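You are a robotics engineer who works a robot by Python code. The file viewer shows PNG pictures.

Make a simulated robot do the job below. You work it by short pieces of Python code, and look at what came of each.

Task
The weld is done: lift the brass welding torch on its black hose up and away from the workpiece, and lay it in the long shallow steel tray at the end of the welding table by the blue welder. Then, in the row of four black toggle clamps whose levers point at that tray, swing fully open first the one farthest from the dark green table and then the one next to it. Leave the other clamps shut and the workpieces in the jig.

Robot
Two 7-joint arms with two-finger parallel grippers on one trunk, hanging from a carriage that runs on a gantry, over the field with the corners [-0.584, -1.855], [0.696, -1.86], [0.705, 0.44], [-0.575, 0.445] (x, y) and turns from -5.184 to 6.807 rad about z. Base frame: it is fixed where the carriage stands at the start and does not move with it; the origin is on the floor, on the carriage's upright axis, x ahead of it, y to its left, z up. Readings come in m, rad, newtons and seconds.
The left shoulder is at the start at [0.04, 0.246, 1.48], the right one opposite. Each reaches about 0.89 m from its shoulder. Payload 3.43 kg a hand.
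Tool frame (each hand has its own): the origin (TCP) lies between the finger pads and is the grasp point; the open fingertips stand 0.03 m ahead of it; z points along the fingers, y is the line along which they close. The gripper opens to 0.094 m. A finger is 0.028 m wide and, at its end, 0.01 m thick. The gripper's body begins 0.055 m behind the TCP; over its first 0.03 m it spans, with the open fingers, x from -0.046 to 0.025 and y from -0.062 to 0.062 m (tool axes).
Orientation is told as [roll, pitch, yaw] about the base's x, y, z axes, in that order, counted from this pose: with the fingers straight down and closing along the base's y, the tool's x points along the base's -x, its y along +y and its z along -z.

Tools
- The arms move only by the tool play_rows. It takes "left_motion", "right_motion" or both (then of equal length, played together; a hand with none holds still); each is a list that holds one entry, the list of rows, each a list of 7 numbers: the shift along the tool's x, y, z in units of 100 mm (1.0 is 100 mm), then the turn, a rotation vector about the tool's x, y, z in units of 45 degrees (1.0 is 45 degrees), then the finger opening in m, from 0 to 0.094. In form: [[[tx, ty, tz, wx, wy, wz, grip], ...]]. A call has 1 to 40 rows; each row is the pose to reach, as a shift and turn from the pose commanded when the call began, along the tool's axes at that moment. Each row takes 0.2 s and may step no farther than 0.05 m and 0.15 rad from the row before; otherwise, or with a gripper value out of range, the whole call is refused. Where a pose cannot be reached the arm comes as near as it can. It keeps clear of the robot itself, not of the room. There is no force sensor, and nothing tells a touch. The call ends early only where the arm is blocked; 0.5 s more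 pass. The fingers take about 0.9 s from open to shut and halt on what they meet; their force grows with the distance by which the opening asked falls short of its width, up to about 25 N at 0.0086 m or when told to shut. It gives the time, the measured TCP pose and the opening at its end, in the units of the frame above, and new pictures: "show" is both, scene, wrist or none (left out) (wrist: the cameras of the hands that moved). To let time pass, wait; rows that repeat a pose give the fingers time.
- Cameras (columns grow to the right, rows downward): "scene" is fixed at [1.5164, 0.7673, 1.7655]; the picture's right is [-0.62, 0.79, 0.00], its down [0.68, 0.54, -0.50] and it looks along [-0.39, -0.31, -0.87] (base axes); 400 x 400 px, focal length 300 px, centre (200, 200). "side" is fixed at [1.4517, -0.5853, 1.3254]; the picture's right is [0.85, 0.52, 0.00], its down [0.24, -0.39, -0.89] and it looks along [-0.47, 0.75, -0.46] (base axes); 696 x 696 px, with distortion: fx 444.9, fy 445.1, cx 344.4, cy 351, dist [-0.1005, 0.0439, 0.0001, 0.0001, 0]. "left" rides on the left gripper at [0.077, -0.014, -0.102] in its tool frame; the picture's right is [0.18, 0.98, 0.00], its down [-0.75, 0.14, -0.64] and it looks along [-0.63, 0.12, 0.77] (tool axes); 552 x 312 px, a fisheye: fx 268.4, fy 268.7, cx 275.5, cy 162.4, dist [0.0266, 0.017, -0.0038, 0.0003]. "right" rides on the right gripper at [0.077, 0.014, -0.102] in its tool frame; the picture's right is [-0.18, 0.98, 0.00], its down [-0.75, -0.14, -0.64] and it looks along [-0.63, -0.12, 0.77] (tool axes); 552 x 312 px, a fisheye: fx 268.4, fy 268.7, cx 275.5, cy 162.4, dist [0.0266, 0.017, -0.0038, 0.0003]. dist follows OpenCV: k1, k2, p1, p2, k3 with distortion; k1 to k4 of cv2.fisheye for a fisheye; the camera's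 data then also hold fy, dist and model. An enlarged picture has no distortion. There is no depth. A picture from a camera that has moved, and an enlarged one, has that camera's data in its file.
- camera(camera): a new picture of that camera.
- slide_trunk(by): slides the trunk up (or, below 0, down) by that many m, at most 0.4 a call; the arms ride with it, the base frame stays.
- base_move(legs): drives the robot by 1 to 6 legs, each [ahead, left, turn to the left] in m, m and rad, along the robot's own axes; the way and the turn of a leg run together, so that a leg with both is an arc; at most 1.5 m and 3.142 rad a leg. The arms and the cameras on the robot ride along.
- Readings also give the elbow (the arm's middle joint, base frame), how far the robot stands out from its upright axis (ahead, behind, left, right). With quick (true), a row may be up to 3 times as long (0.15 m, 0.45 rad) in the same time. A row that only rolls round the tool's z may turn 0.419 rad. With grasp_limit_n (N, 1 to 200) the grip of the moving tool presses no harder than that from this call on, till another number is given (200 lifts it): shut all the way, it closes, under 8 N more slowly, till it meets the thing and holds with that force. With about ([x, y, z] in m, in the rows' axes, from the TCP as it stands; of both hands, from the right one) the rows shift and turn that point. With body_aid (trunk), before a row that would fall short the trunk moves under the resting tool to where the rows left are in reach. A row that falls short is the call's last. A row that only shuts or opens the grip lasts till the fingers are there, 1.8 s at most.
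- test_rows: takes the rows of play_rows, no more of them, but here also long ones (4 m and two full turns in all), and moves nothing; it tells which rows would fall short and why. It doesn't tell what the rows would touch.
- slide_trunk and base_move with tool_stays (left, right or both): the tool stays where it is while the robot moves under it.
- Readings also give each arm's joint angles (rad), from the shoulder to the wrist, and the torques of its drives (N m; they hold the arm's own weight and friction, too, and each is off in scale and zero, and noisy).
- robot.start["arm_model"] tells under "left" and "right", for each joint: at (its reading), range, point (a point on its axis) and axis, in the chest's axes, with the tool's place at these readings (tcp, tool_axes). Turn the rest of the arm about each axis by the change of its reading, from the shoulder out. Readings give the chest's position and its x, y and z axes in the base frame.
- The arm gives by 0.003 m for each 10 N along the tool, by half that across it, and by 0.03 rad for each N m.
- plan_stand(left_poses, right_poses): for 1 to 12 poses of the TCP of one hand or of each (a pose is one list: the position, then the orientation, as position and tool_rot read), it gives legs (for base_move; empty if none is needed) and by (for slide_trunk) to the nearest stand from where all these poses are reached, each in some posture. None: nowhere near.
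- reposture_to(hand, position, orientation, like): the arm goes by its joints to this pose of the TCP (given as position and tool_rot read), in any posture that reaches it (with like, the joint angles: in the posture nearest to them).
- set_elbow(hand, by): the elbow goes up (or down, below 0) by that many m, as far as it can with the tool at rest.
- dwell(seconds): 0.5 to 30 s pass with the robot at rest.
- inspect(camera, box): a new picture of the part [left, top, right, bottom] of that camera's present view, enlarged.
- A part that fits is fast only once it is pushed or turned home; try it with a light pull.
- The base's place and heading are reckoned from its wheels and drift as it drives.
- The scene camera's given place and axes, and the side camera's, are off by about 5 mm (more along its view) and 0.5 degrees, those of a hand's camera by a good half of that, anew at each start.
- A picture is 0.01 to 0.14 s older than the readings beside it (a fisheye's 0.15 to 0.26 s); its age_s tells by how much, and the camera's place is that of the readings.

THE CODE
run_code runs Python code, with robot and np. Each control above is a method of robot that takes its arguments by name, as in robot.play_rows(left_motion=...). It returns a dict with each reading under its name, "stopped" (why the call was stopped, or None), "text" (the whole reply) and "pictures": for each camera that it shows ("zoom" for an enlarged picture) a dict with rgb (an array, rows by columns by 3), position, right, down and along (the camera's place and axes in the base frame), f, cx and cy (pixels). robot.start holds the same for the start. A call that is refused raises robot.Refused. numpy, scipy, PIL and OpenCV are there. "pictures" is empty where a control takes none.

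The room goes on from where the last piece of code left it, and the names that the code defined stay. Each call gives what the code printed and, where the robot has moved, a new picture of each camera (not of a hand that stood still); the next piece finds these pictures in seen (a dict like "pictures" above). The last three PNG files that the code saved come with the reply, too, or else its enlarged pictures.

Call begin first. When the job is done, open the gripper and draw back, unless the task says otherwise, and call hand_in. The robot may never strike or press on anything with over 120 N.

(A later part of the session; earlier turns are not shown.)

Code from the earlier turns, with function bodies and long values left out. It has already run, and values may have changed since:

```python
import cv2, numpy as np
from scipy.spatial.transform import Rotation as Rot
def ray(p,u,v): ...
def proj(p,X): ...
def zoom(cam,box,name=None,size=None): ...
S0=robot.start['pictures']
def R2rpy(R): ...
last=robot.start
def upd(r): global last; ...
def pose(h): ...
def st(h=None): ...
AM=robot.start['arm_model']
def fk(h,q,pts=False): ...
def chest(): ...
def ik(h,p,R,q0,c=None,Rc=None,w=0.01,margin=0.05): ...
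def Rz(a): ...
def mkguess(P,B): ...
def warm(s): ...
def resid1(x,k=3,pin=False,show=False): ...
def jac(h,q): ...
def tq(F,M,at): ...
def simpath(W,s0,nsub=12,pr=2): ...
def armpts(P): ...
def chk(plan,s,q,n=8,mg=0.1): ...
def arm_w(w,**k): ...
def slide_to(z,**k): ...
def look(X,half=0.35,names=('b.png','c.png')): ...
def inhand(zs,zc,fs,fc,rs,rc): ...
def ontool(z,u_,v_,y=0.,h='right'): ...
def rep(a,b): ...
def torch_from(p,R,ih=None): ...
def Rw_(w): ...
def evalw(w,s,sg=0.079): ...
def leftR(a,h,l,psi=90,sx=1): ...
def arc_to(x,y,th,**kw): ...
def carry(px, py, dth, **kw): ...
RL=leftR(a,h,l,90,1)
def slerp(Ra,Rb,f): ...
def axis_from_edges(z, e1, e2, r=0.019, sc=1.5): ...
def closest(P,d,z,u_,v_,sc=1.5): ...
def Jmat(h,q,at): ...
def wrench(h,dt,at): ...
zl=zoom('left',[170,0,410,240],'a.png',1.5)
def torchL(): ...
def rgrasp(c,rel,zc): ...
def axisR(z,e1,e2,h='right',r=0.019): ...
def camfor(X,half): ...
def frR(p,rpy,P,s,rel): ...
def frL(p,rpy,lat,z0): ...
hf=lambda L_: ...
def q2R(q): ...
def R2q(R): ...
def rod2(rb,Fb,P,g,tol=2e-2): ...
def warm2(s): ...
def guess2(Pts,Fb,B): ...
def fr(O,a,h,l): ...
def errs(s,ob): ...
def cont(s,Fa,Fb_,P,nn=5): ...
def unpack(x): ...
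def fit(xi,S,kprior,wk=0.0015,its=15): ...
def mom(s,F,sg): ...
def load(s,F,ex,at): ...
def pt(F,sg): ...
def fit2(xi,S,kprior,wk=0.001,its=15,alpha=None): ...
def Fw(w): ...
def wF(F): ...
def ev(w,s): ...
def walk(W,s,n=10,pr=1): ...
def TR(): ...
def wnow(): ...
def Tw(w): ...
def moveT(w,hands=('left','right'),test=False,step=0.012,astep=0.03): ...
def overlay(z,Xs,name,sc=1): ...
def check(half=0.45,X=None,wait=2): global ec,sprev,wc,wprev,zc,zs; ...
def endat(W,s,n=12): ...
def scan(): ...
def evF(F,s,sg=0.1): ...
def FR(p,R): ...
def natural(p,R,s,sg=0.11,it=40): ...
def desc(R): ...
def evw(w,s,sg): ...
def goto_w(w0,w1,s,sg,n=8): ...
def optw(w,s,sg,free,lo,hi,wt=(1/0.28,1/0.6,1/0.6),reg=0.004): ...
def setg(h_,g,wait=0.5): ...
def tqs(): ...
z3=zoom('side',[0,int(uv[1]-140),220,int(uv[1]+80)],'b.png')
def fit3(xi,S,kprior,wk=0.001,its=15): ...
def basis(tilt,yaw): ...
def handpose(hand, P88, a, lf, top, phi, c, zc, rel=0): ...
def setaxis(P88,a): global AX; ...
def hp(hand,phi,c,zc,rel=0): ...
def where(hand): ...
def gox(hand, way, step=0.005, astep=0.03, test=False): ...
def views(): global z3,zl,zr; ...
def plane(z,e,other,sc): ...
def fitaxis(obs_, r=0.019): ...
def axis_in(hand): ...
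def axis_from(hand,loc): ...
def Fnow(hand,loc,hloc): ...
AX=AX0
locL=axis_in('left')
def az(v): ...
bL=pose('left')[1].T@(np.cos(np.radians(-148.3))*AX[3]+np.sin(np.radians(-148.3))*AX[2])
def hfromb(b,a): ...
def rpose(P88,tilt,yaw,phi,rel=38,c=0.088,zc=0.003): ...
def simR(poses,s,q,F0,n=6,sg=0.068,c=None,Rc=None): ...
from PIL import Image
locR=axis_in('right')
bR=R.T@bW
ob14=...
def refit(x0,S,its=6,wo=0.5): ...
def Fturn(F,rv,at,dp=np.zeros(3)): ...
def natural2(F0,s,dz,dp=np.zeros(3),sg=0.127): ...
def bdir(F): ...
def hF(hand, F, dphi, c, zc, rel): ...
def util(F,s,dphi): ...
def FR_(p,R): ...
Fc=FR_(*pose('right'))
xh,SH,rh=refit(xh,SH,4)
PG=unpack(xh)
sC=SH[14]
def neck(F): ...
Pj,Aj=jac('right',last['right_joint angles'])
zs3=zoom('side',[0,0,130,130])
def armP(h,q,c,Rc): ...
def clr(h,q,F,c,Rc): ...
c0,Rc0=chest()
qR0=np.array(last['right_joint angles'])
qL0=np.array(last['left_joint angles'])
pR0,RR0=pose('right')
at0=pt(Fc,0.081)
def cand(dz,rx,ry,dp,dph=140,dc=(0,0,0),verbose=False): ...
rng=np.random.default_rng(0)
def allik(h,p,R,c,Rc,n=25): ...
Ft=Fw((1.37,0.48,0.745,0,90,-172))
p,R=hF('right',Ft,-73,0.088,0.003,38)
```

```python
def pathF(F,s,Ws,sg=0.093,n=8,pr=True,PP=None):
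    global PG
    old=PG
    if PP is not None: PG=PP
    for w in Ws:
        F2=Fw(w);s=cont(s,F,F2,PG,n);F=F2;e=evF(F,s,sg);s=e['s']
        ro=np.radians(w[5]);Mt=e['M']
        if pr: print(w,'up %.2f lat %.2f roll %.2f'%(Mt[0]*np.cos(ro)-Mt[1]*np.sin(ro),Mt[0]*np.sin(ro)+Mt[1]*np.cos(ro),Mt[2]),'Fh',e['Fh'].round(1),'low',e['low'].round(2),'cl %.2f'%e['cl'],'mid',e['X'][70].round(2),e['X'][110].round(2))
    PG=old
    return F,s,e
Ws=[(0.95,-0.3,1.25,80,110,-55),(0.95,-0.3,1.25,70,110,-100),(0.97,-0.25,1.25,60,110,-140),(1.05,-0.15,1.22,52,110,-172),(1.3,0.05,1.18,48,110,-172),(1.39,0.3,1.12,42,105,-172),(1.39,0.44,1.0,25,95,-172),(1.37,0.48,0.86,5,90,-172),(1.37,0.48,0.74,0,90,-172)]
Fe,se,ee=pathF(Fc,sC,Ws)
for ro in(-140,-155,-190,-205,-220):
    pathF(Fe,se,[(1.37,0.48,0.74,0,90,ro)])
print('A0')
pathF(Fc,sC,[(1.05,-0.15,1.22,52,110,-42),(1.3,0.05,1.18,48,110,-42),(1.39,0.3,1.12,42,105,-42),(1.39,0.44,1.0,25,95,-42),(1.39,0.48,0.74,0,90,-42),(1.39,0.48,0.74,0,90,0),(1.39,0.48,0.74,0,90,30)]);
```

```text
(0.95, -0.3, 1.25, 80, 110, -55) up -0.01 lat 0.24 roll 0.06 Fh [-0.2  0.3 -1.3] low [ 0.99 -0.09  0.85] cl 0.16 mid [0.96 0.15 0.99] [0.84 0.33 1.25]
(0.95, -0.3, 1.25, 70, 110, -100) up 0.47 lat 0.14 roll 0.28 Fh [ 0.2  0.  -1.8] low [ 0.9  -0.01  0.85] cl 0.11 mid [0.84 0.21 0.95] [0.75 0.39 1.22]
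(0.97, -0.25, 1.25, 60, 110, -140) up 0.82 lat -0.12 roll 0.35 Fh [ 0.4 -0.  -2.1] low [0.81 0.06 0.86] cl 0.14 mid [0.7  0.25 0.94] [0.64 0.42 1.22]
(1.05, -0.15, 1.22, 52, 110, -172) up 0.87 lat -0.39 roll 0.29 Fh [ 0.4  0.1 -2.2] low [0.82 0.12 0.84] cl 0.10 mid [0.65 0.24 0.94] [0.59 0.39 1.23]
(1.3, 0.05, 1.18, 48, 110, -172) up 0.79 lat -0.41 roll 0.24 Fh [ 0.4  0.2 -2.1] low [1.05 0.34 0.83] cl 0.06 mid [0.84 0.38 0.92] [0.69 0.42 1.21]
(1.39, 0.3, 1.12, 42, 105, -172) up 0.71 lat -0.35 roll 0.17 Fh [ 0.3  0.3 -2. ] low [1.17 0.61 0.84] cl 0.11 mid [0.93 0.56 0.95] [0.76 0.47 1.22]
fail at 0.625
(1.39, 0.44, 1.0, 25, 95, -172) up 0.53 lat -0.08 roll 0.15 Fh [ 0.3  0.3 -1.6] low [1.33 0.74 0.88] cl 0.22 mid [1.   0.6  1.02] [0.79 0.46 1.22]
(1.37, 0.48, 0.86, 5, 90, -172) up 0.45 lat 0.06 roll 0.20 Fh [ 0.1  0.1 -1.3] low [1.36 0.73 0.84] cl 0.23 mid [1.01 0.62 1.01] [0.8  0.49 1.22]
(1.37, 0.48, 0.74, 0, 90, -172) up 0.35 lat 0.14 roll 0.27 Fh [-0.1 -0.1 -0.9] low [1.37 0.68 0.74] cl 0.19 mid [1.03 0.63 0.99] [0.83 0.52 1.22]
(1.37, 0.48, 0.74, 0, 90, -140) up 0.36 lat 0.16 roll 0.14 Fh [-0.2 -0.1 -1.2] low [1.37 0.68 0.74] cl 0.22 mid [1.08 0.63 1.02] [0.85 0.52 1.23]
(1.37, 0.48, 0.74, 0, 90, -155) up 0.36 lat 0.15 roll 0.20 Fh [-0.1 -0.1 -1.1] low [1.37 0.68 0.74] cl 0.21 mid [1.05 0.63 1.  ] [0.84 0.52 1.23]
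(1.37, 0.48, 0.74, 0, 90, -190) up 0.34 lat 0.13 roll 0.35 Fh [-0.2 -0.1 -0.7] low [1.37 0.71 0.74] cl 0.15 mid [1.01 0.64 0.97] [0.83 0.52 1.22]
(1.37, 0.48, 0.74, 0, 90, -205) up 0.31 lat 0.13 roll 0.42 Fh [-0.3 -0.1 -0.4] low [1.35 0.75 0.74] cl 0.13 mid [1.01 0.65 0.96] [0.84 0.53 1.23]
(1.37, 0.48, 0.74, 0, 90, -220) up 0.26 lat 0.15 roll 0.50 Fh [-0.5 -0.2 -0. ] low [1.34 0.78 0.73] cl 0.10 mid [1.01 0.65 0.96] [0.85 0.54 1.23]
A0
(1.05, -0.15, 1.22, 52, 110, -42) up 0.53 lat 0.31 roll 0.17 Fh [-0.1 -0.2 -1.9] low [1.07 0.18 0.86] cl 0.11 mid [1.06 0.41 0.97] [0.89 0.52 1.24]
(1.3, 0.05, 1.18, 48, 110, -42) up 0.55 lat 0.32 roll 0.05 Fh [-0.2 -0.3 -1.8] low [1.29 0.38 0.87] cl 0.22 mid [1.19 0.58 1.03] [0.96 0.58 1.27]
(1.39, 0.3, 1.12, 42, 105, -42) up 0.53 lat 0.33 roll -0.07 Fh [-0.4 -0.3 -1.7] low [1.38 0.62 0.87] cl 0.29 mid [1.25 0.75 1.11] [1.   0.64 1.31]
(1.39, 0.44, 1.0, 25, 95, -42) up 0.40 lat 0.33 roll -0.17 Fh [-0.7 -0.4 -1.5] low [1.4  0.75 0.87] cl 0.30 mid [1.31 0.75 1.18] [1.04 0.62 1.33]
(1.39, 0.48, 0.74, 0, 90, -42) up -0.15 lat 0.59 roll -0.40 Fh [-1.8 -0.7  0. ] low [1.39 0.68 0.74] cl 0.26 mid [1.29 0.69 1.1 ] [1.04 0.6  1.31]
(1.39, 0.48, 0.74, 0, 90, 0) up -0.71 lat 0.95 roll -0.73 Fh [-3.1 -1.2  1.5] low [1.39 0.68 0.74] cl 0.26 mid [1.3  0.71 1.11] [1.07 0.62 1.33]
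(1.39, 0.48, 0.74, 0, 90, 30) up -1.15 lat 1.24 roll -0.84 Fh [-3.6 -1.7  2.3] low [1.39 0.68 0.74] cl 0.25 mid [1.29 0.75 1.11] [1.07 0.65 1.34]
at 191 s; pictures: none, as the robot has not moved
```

```python
bx,by,bt=last['robot x, y, heading'];B0=np.array([bx,by,0.])
def rigid(dth,dx,dy):
    F=Fturn(Fc,np.array([0,0,np.radians(dth)]),B0,np.array([dx,dy,0]));s=cont(sC,Fc,F,PG,6);e=evF(F,s,0.07)
    mR=(Rz(np.radians(dth))@RR0).T@(F[1]@e['M'])
    uv=proj(S0['side'],pt(F,0.08))
    print(dth,dx,dy,wF(F).round(2),' '.join('%.2f'%util(F,s,d)[0] for d in(130,140,150)),util(F,s,140)[1].round(2),'mR',mR.round(2),'low',e['low'].round(2),'cl %.2f'%e['cl'],uv.round())
    return F,s
for dth in(0,-10,-20,-30):
    for dy in(0,-0.08,-0.16):
        rigid(dth,0,dy)
```

```text
0 0 0 [  0.76  -0.23   1.24  81.96 133.76 -53.86] 0.55 0.55 0.54 [0.2  0.25 0.03] mR [-0.32  0.09  0.01] low [ 0.75 -0.02  0.82] cl 0.16 [ 68. 186.]
0 0 -0.08 [  0.76  -0.31   1.24  81.96 133.76 -53.86] 0.48 0.47 0.45 [0.19 0.19 0.09] mR [-0.26  0.02  0.05] low [ 0.76 -0.1   0.84] cl 0.20 [ 10. 193.]
0 0 -0.16 [  0.76  -0.39   1.24  81.96 133.76 -53.86] 0.40 0.38 0.36 [0.18 0.1  0.17] mR [-0.18 -0.07  0.1 ] low [ 0.76 -0.19  0.85] cl 0.25 [-62. 202.]
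-10 0 0 [  0.83  -0.25   1.24  81.96 123.76 -53.86] 0.51 0.51 0.49 [0.15 0.23 0.05] mR [-0.28  0.06 -0.03] low [ 0.85 -0.04  0.83] cl 0.11 [ 84. 190.]
-10 0 -0.08 [  0.83  -0.33   1.24  81.96 123.76 -53.86] 0.46 0.43 0.41 [0.13 0.18 0.13] mR [-0.22 -0.03  0.  ] low [ 0.85 -0.13  0.84] cl 0.17 [ 22. 199.]
-10 0 -0.16 [  0.83  -0.41   1.24  81.96 123.76 -53.86] 0.38 0.35 0.32 [0.11 0.1  0.23] mR [-0.14 -0.15  0.04] low [ 0.85 -0.21  0.86] cl 0.24 [-57. 209.]
-20 0 0 [  0.91  -0.28   1.24  81.96 113.76 -53.86] 0.49 0.47 0.44 [0.08 0.22 0.1 ] mR [-0.23 -0.01 -0.08] low [ 0.94 -0.08  0.84] cl 0.14 [ 91. 197.]
-20 0 -0.08 [  0.91  -0.36   1.24  81.96 113.76 -53.86] 0.45 0.41 0.36 [0.05 0.17 0.21] mR [-0.17 -0.13 -0.06] low [ 0.94 -0.17  0.86] cl 0.20 [ 22. 208.]
-20 0 -0.16 [  0.91  -0.44   1.24  81.96 113.76 -53.86] 0.39 0.33 0.29 [0.02 0.11 0.35] mR [-0.09 -0.3  -0.03] low [ 0.94 -0.25  0.87] cl 0.28 [-69. 221.]
-30 0 0 [  0.97  -0.33   1.24  81.96 103.76 -53.86] 0.51 0.47 0.42 [-0.01  0.23  0.21] mR [-0.19 -0.14 -0.15] low [ 1.03 -0.13  0.86] cl 0.20 [ 85. 207.]
-30 0 -0.08 [  0.97  -0.41   1.24  81.96 103.76 -53.86] 0.50 0.42 0.35 [-0.05  0.19  0.35] mR [-0.13 -0.31 -0.14] low [ 1.02 -0.22  0.87] cl 0.27 [  4. 221.]
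-30 0 -0.16 [  0.97  -0.49   1.24  81.96 103.76 -53.86] 0.48 0.37 0.29 [-0.11  0.13  0.56] mR [-0.05 -0.56 -0.13] low [ 1.01 -0.31  0.89] cl 0.35 [-108.  238.]
at 191 s; pictures: none, as the robot has not moved
```

```python
axis_from('right',locR)
pl,Rl=hp('left',95,0.134,0.06)
gox('left',[(pl,Rl,0.074)],test=True)
gox('left',[(pl,Rl,0.074)])
where('left');st()
views()
```

```text
17 every row is in reach
left phi 95.0 rel 0.0 c 0.1334 y -0.0003 zc 0.0581 skew 0.0
left pos [ 0.714  -0.2695  1.2046] rpy [ 1.656 -1.431 -0.805] open 0.0736 
  q [0.469, 0.499, -1.676, 1.655, 0.801, 0.005, 0.469] tq [10.42, -0.45, 4.49, 7.33, 1.12, 0.97, 0.06] elb [0.294, -0.5237, 1.3435]
right pos [ 0.7555 -0.2313  1.2522] rpy [-0.086  0.5    2.416] open 0.0428 
  q [1.777, -0.154, -2.414, 1.356, -1.243, 0.611, 2.098] tq [29.55, 1.01, 5.14, -5.55, -1.82, 0.7, 0.04] elb [0.8351, -0.3001, 1.667]
  t 194.9 base [0.6832, -0.6792, 1.622] chest [0.6841, -0.6807, 1.6228] stopped None
at 195 s; pictures: scene, left, side, a.png, b.png, c.png
```

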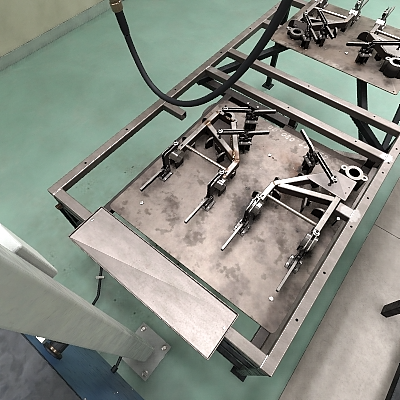

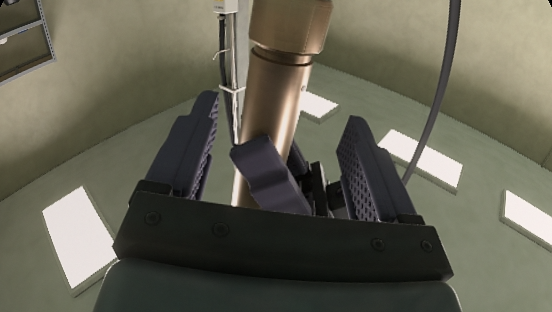

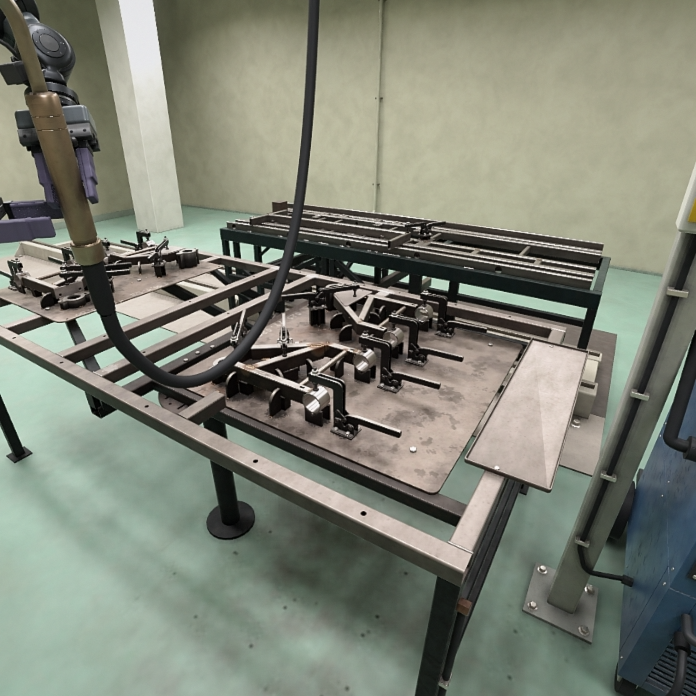

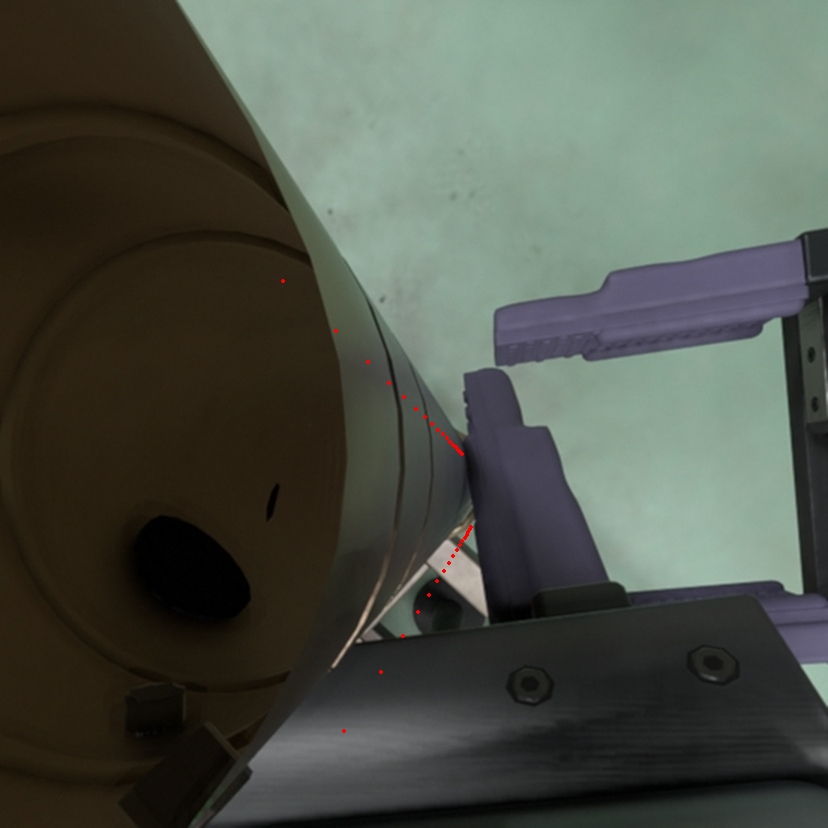

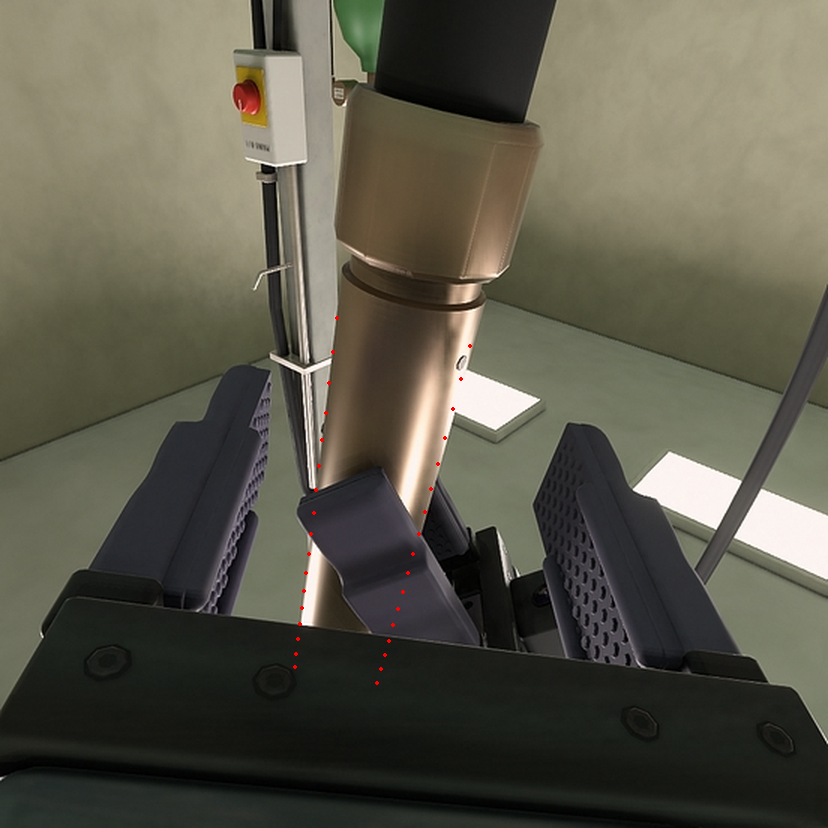

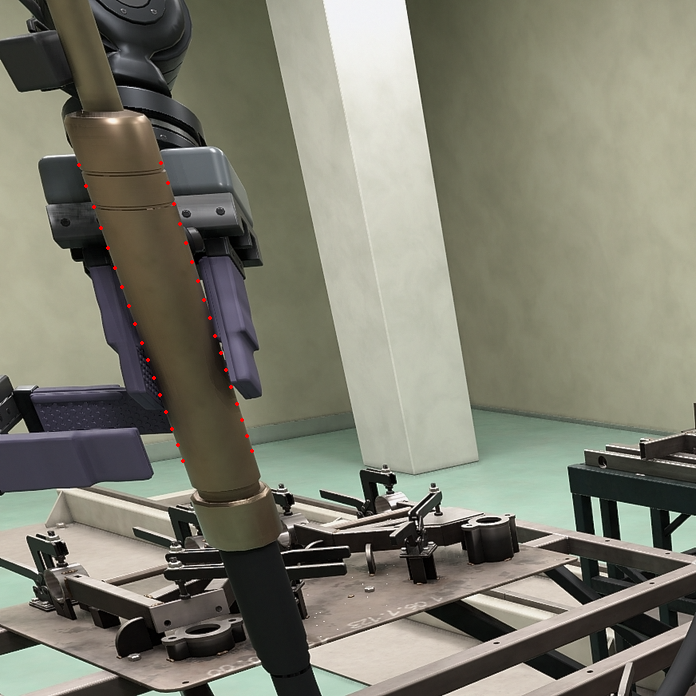

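```python
def c_of(z,uv,sc,r_=0.0195):
    o,d=ray(z,uv[0]/sc,uv[1]/sc);P88,a,lf,top=AX
    w=o-P88;w=w-a*(w@a);dd=d-a*(d@a);A_=dd@dd;B_=2*w@dd;C_=w@w-r_**2;D_=B_*B_-4*A_*C_
    t=(-B_-np.sqrt(max(D_,0)))/2/A_;X=o+t*d-P88;return round(float(0.088+X@a),4),round(float(np.degrees(np.arctan2(X@lf,X@top))),1)
print(c_of(zl,(410,305),1.5),c_of(z3,(228,491),1))
locR=(locR[0]+0.005*locR[1],locR[1]);axis_from('right',locR);where('right')
pl,Rl=hp('left',95,0.134,-0.007)
gox('left',[(pl,Rl,0.074)],step=0.006)
where('left');st()
views()
```

```text
(0.1634, 99.5) (0.166, -162.8)
right phi 11.8 rel 53.0 c 0.0820 y -0.0013 zc 0.0012 skew 3.3
left phi 95.3 rel 0.0 c 0.1343 y -0.0008 zc -0.0045 skew 0.1
left pos [ 0.754  -0.2213  1.1996] rpy [ 1.66 -1.43 -0.8 ] open 0.0736 
  q [0.506, 0.346, -1.609, 1.468, 0.726, -0.003, 0.524] tq [11.47, -2.55, 5.03, 7.63, 1.33, 0.72, -0.02] elb [0.3393, -0.5007, 1.3327]
right pos [ 0.7555 -0.2315  1.2522] rpy [-0.086  0.5    2.416] open 0.0428 
  q [1.778, -0.154, -2.414, 1.356, -1.243, 0.611, 2.098] tq [29.61, 1.45, 5.28, -5.29, -1.78, 0.62, 0.06] elb [0.8351, -0.3001, 1.667]
  t 197.6 base [0.6832, -0.6792, 1.622] chest [0.6842, -0.6808, 1.6228] stopped None
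at 198 s; pictures: scene, left, side, a.png, b.png, c.png
```

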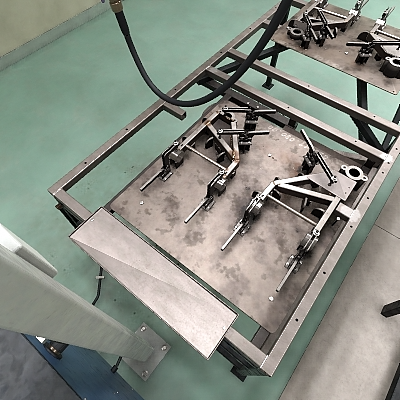

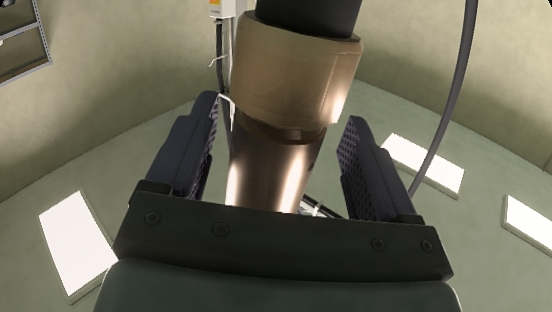

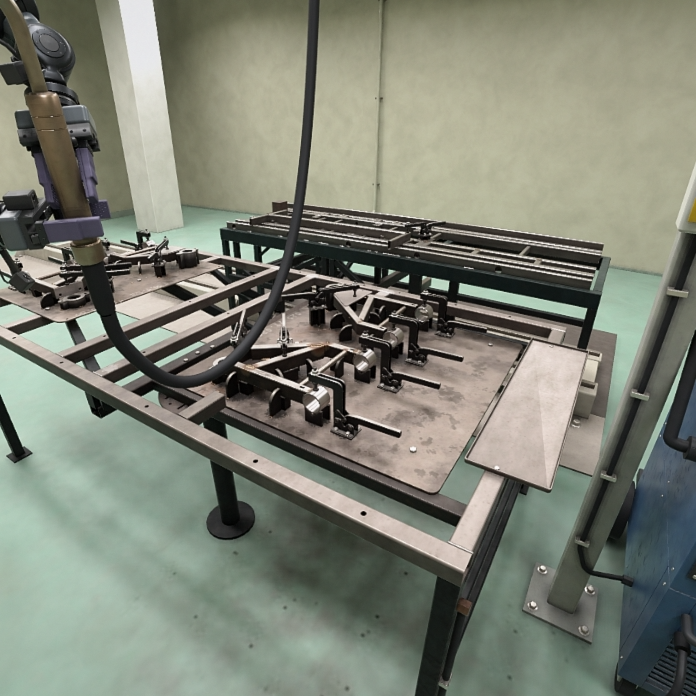

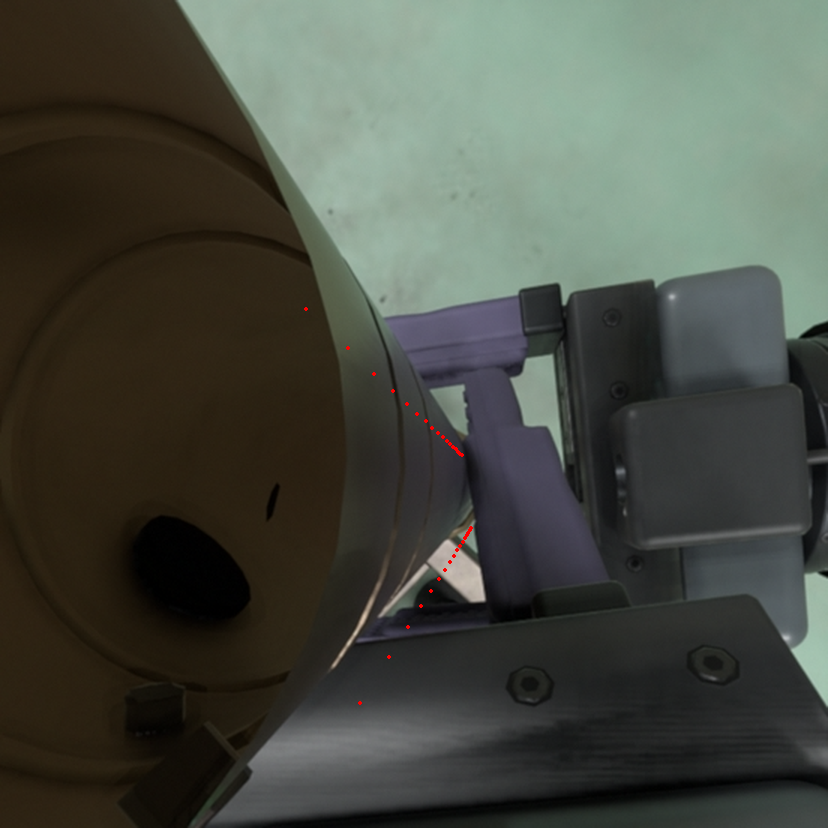

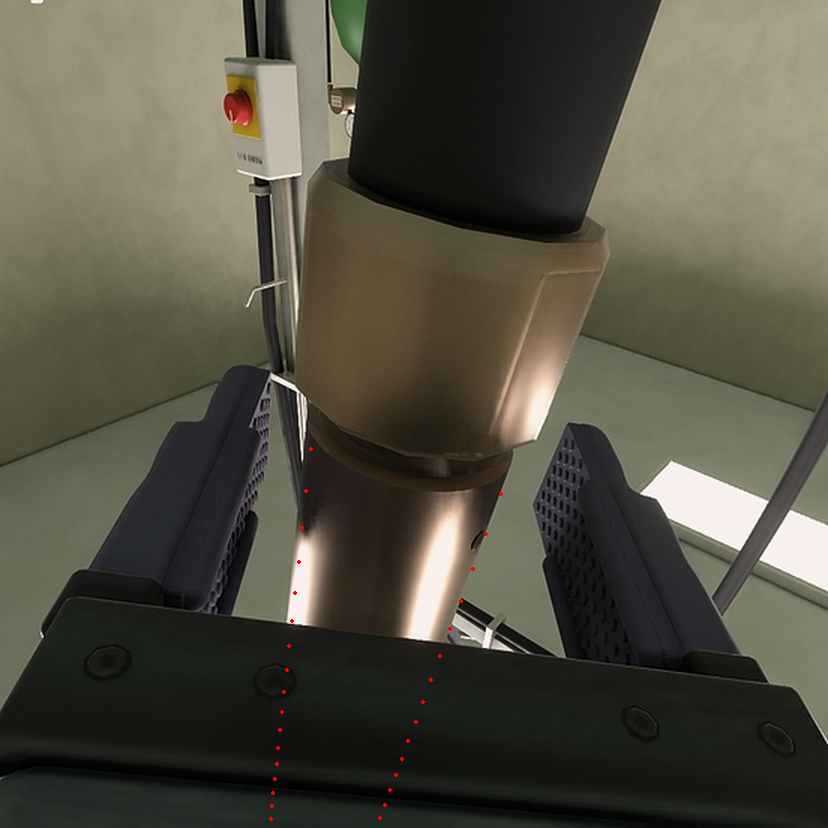

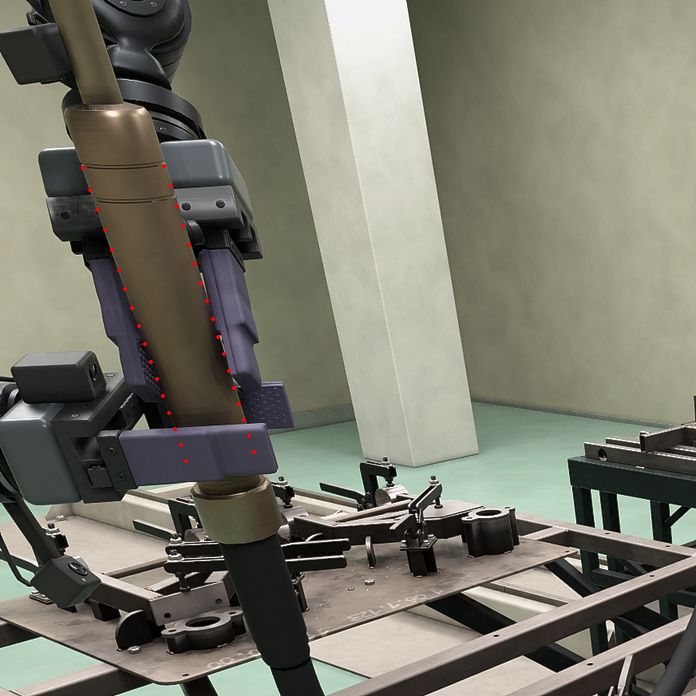

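```python
pl,Rl=hp('left',95,0.134,-0.009)
gox('left',[(pl,Rl,0.074)],step=0.006)
where('left')
setg('left',0.05,0.3); setg('left',0.0,0.6)
st();where('left');where('right')
axis_from('right',locR)
locL=axis_in('left');pL,RL=pose('left');pR,RR=pose('right');bL=RL.T@(RR@bR);print(locL,bL)
views()
```

```text
left phi 95.0 rel -0.0 c 0.1345 y -0.0003 zc -0.0096 skew 0.0
Traceback (most recent call last):
  File "code112", line 4, in <module>
    setg('left',0.05,0.3); setg('left',0.0,0.6)
    ~~~~^^^^^^^^^^^^^^^^^
  File "code75", line 3, in setg
    if wait: upd(robot.dwell(seconds=wait))
                 ~~~~~~~~~~~^^^^^^^^^^^^^^
Refused: 0.3 is not a number from 0.5 to 30
at 199 s; pictures: scene, left, side
```

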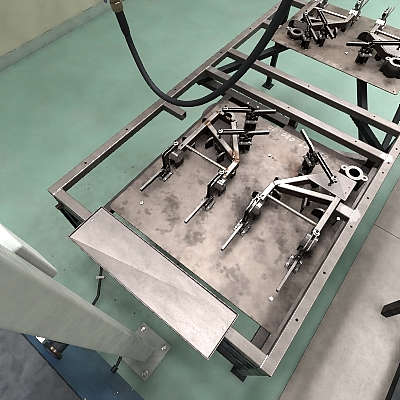

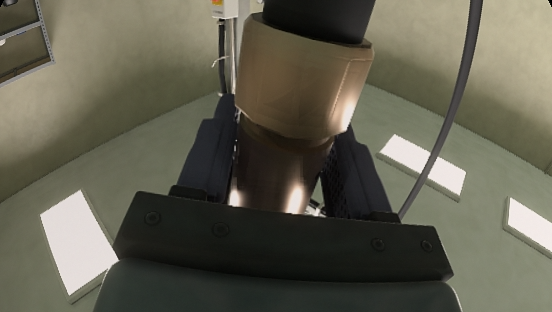

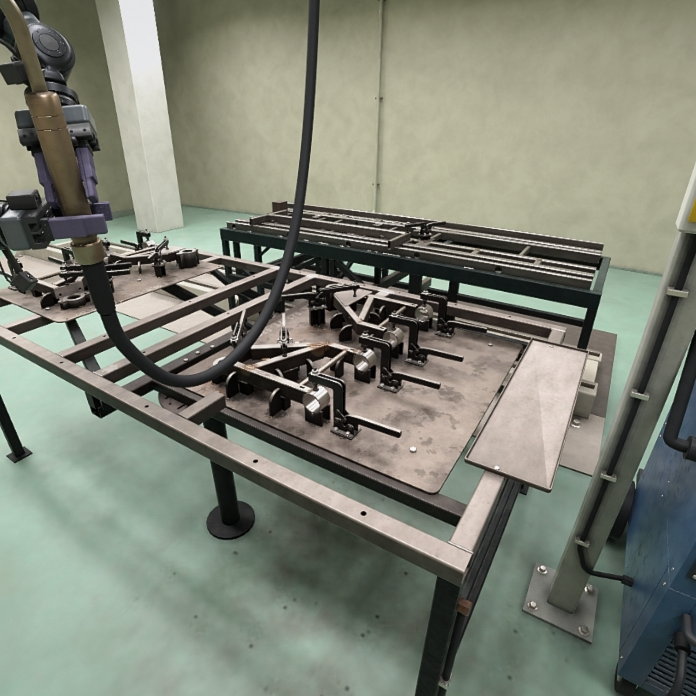

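```python
setg('left',0.0,0.6)
st();where('left');where('right')
axis_from('right',locR)
locL=axis_in('left');pL,RL=pose('left');pR,RR=pose('right');bL=RL.T@(RR@bR);print(locL,bL)
Fc0=Fc;Fc=FR_(pR,RR);sC=cont(sC,Fc0,Fc,PG,2)
for a_ in[(-15,0,-0.14),(-12,0,-0.15),(-18,0,-0.12)]: rigid(*a_)
views()
```

```text
left pos [ 0.7599 -0.2198  1.1986] rpy [ 1.645 -1.428 -0.795] open 0.0434 
  q [0.51, 0.335, -1.607, 1.459, 0.714, -0.003, 0.524] tq [12.96, -0.19, 7.09, 5.41, 2.38, 0.11, 0.06] elb [0.346, -0.4952, 1.3327]
right pos [ 0.753  -0.2294  1.2531] rpy [-0.085  0.492  2.417] open 0.0428 
  q [1.78, -0.152, -2.409, 1.358, -1.239, 0.607, 2.1] tq [27.93, 1.61, 3.64, -3.31, -2.55, 1.44, 0.05] elb [0.8409, -0.3006, 1.6671]
  t 200.7 base [0.6832, -0.6792, 1.622] chest [0.6842, -0.6808, 1.6228] stopped None
left phi 94.8 rel 0.1 c 0.1349 y 0.0027 zc -0.0095 skew -0.0
right phi 11.8 rel 53.5 c 0.0860 y -0.0011 zc 0.0067 skew 3.3
(array([-0.0473,  0.006 , -0.0098]), array([1.    , 0.0075, 0.0003])) [-0.0051  0.6436  0.7654]
-15 0 -0.14 [  0.87  -0.4    1.24  81.39 119.54 -53.22] 0.40 0.36 0.32 [0.08 0.13 0.24] mR [-0.14 -0.16 -0.  ] low [ 0.89 -0.2   0.86] cl 0.23 [-33. 215.]
-12 0 -0.15 [  0.85  -0.4    1.24  81.39 122.54 -53.22] 0.39 0.36 0.32 [0.1  0.12 0.23] mR [-0.14 -0.14  0.02] low [ 0.87 -0.2   0.86] cl 0.23 [-42. 213.]
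-18 0 -0.12 [  0.89  -0.39   1.24  81.39 116.54 -53.22] 0.42 0.37 0.33 [0.06 0.15 0.24] mR [-0.15 -0.16 -0.03] low [ 0.92 -0.19  0.86] cl 0.22 [-14. 215.]
at 201 s; pictures: scene, left, side, a.png, b.png, c.png
```

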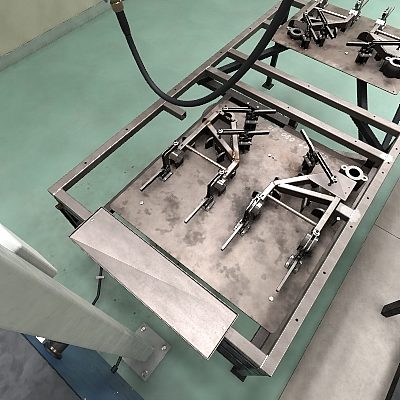

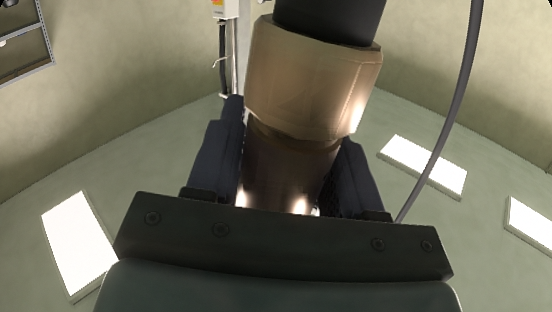

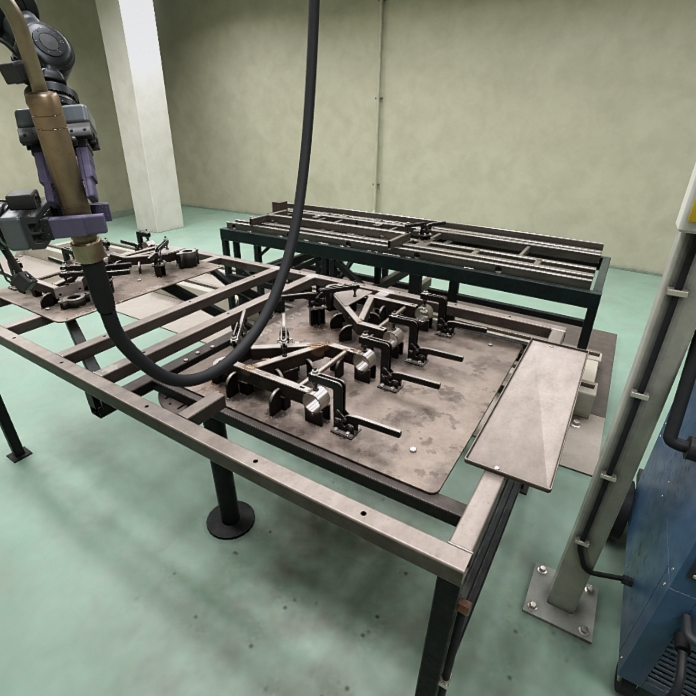

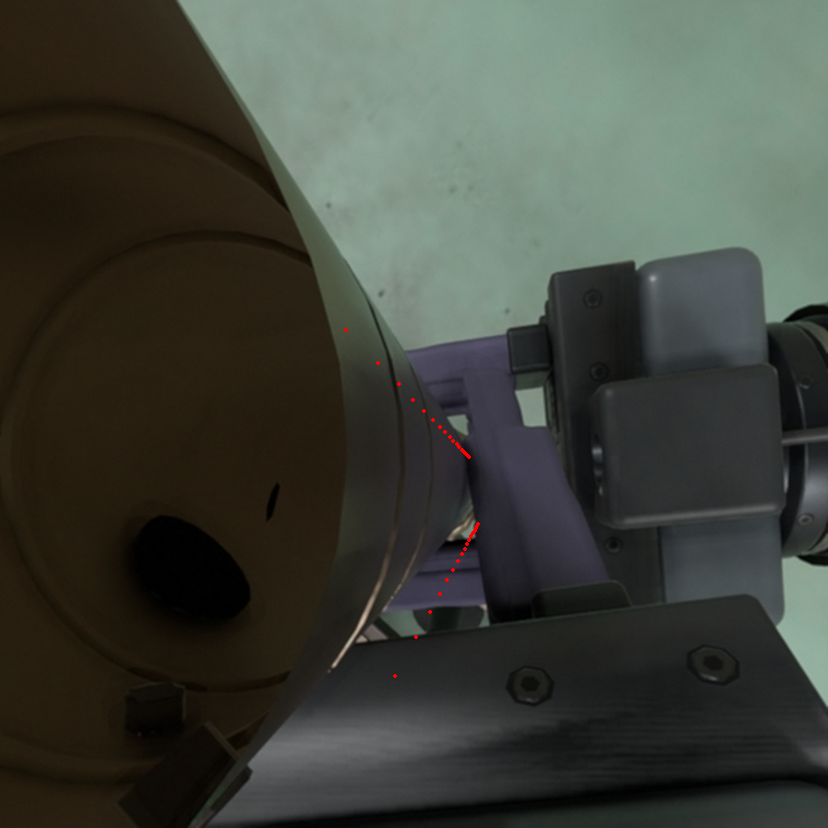

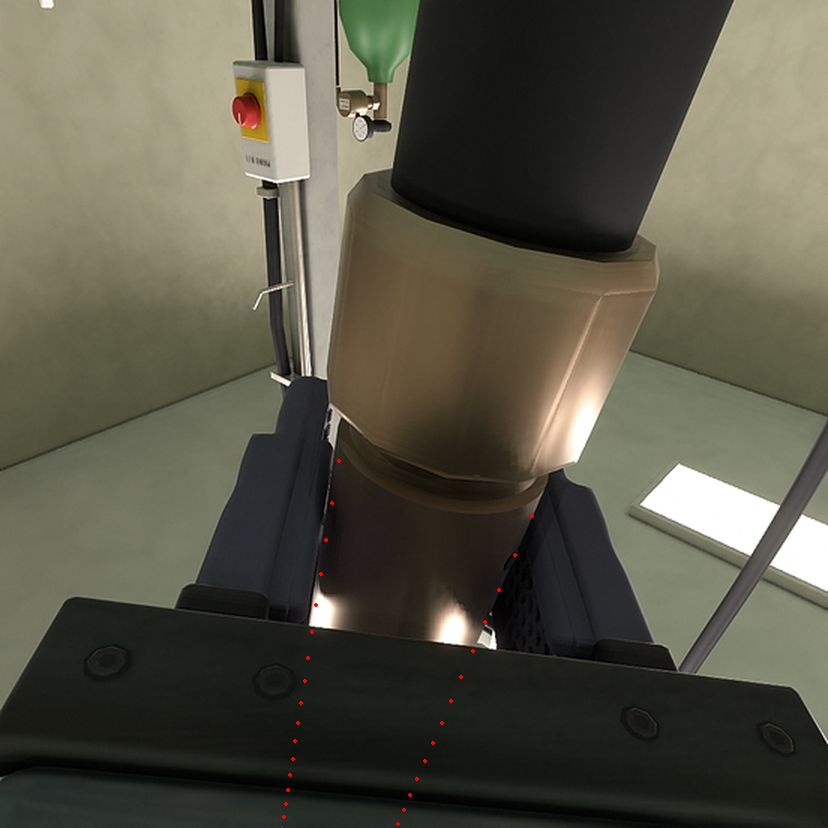

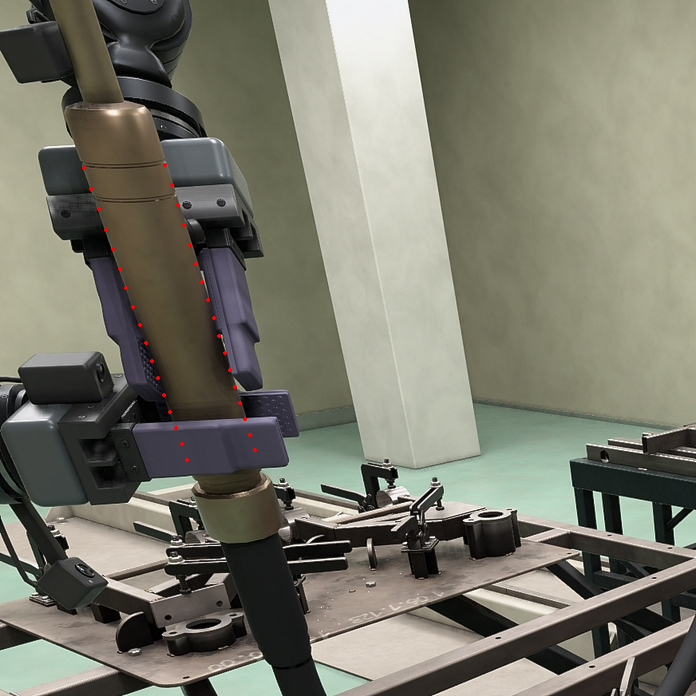

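```python
upd(robot.play_rows(left_motion=[[[0,-0.02,0,0,0,0,0.0],[0,-0.045,0,0,0,0,0.0]]]))
st()
axis_from('right',locR);where('left')
bx,by,bt=last['robot x, y, heading']
arc_to(bx,by-0.13,bt-np.radians(16))
st()
axis_from('right',locR);where('left');where('right')
Fc0=Fc;Fc=FR_(*pose('right'));sC=cont(sC,Fc0,Fc,PG,6);print(wF(Fc),util(Fc,sC,140))
views()
```

```text
left pos [ 0.7614 -0.2203  1.1996] rpy [ 1.651 -1.43  -0.802] open 0.0434 
  q [0.506, 0.332, -1.606, 1.457, 0.716, -0.003, 0.524] tq [11.51, -3.2, 5.69, 6.79, 1.38, 0.6, -0.11] elb [0.3481, -0.4985, 1.3297]
right pos [ 0.7548 -0.2313  1.2527] rpy [-0.087  0.495  2.416] open 0.0428 
  q [1.78, -0.15, -2.41, 1.361, -1.241, 0.607, 2.1] tq [28.65, 1.23, 4.86, -4.98, -1.97, 1.02, 0.06] elb [0.8409, -0.3006, 1.6671]
  t 201.4 base [0.6832, -0.6792, 1.622] chest [0.6842, -0.6808, 1.6228] stopped None
left phi 94.9 rel 0.1 c 0.1342 y 0.0048 zc -0.0105 skew 0.4
left pos [ 0.8877 -0.3935  1.199 ] rpy [ 1.673 -1.428 -1.106] open 0.0434 
  q [0.504, 0.328, -1.607, 1.454, 0.721, 0.002, 0.52] tq [12.66, -2.29, 5.26, 6.59, 0.93, 0.57, 0.0] elb [0.4118, -0.5429, 1.3315]
right pos [ 0.8772 -0.4021  1.252 ] rpy [-0.088  0.493  2.136] open 0.0428 
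  q [1.782, -0.147, -2.409, 1.37, -1.239, 0.599, 2.107] tq [29.84, 0.52, 5.51, -6.74, -1.65, 0.84, 0.02] elb [0.9392, -0.4902, 1.6706]
  t 202.6 base [0.6843, -0.8106, 1.35] chest [0.6848, -0.8125, 1.6216] stopped None
left phi 95.0 rel -0.1 c 0.1340 y 0.0056 zc -0.0114 skew 0.4
right phi 12.3 rel 53.0 c 0.0820 y -0.0013 zc 0.0012 skew 3.3
[  0.8778  -0.4001   1.2382  81.434  117.4929 -54.2632] (np.float64(0.35997561417932405), array([0.0675, 0.13  , 0.2489]))
at 203 s; pictures: scene, right, left, side, a.png, b.png, c.png
```

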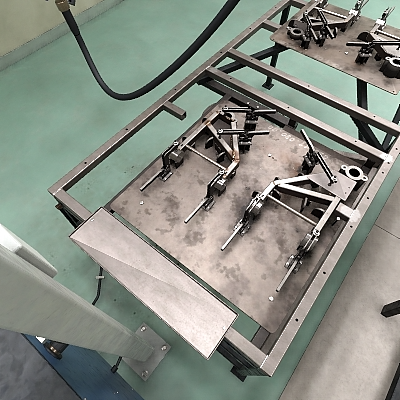

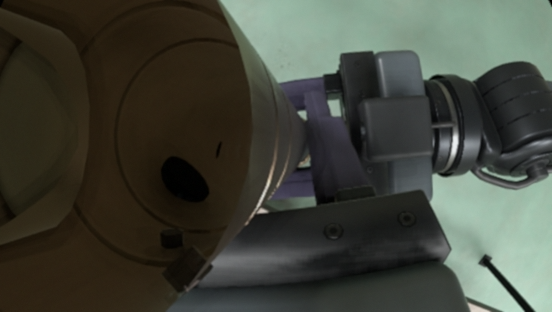

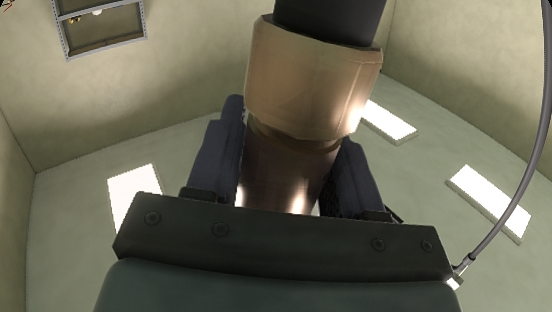

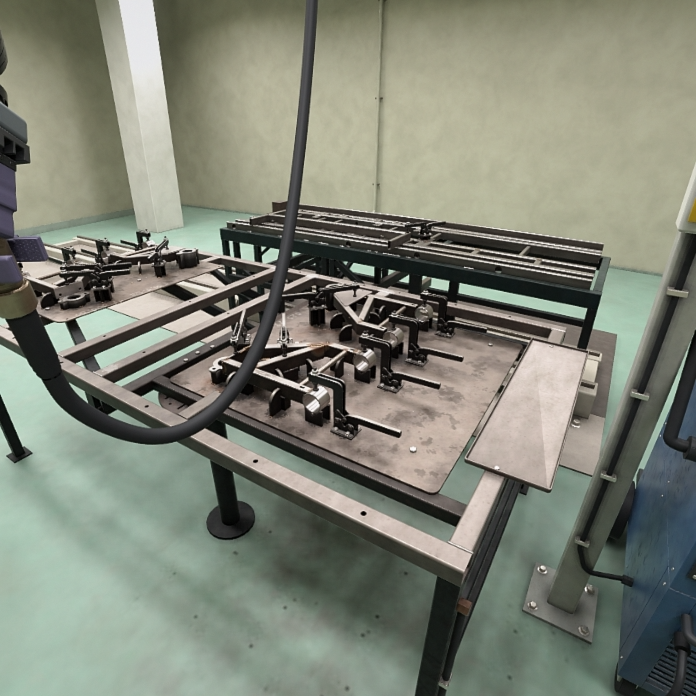

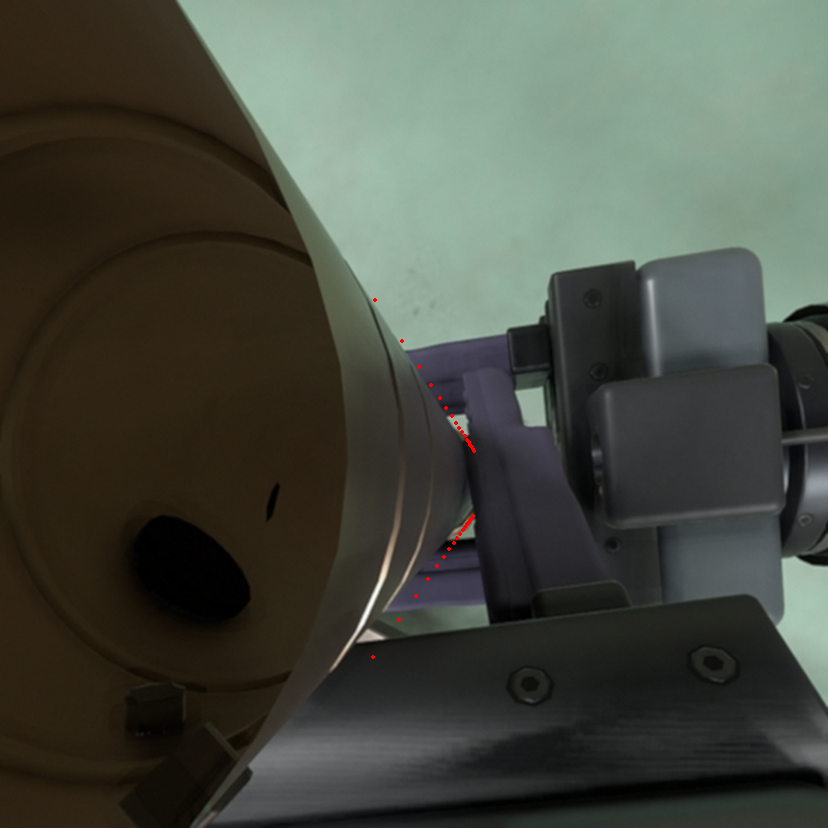

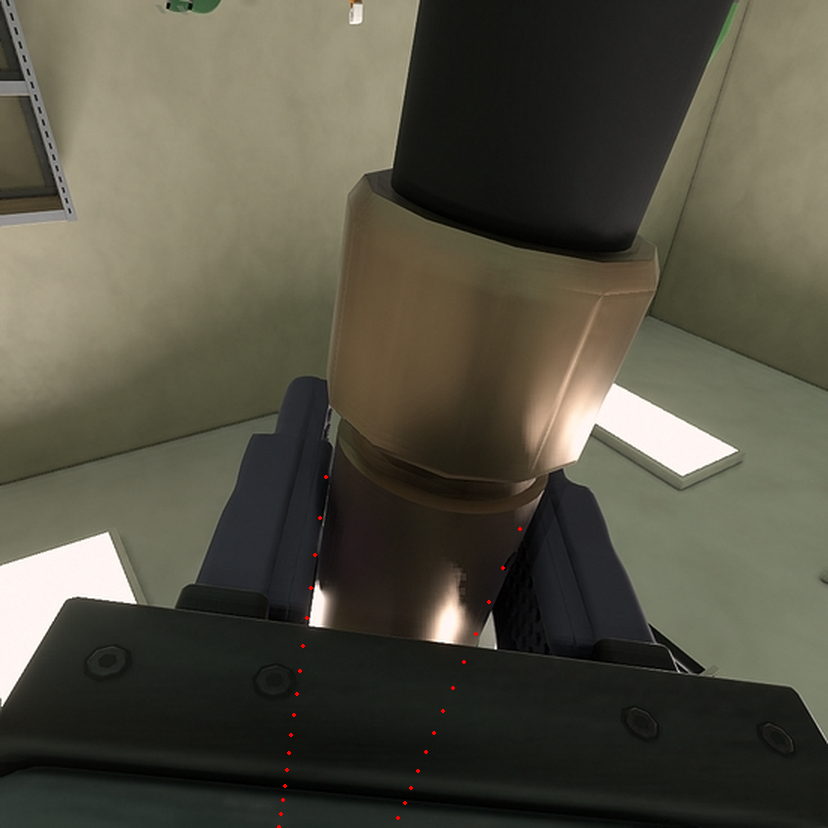

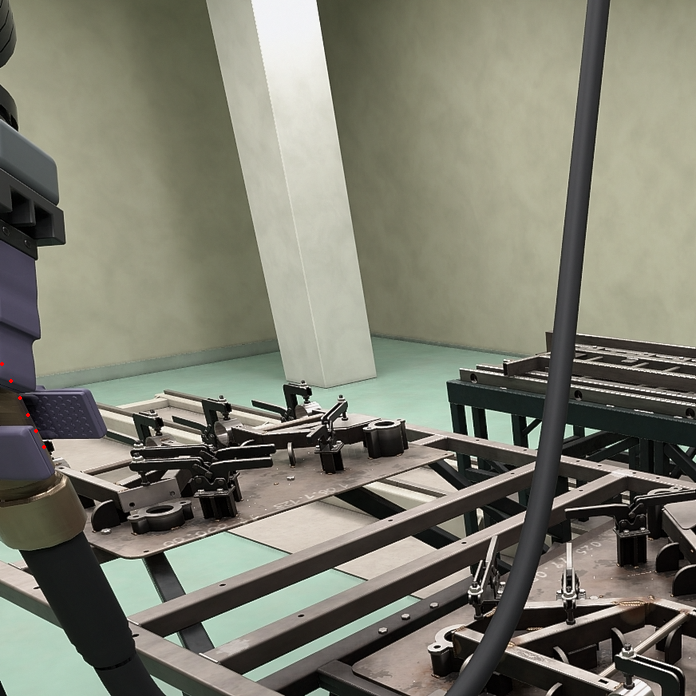

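```python
zA=zoom('left',[130,0,430,250])
locL=axis_in('left');pL,RL=pose('left');pR,RR=pose('right');bL=RL.T@(RR@bR)
setg('right',0.040,0.5); zB=zoom('left',[130,0,430,250]); print(last['right_opening'],last['left_opening'],last['left_position'],last['right_position'])
import cv2
def shiftim(z1,z2,box):
    g=lambda z:cv2.cvtColor(z['rgb'],cv2.COLOR_RGB2GRAY).astype(np.float32)[box[1]:box[3],box[0]:box[2]]
    return np.round(cv2.phaseCorrelate(g(z1),g(z2))[0],1), float(np.abs(g(z1)-g(z2)).mean())
print(shiftim(zA,zB,(200,80,460,350)))
d_=shiftim(zA,zB,(200,80,460,350))
if np.abs(d_[0]).max()<8 and last['left_opening']>0.042:
    setg('right',0.052,0.8)
zC=zoom('left',[130,0,430,250]);print(shiftim(zA,zC,(200,80,460,350)));st()
Image.fromarray(np.hstack([zA['rgb'],zC['rgb']])).save('a.png')
```

```text
0.0431 0.0434 [0.8862, -0.3914, 1.1979] [0.8763, -0.3995, 1.2531]
(array([ 0.1, -0. ]), 6.8558831214904785)
(array([-0.6,  0.1]), 10.967778205871582)
left pos [ 0.8852 -0.3913  1.1976] rpy [ 1.706 -1.42  -1.136] open 0.0431 
  q [0.501, 0.326, -1.609, 1.442, 0.726, 0.014, 0.517] tq [17.68, -8.85, 8.98, 13.59, 3.33, 2.96, 0.28] elb [0.4103, -0.5441, 1.3338]
right pos [ 0.8776 -0.3999  1.2541] rpy [-0.093  0.488  2.133] open 0.0526 
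  q [1.785, -0.143, -2.403, 1.379, -1.241, 0.592, 2.11] tq [21.3, 0.17, 5.03, -2.89, -0.36, 1.05, 0.01] elb [0.9412, -0.4893, 1.6713]
  t 209.2 base [0.6843, -0.8105, 1.35] chest [0.6842, -0.8113, 1.6212] stopped None
at 209 s; pictures: scene, right, side, a.png
```

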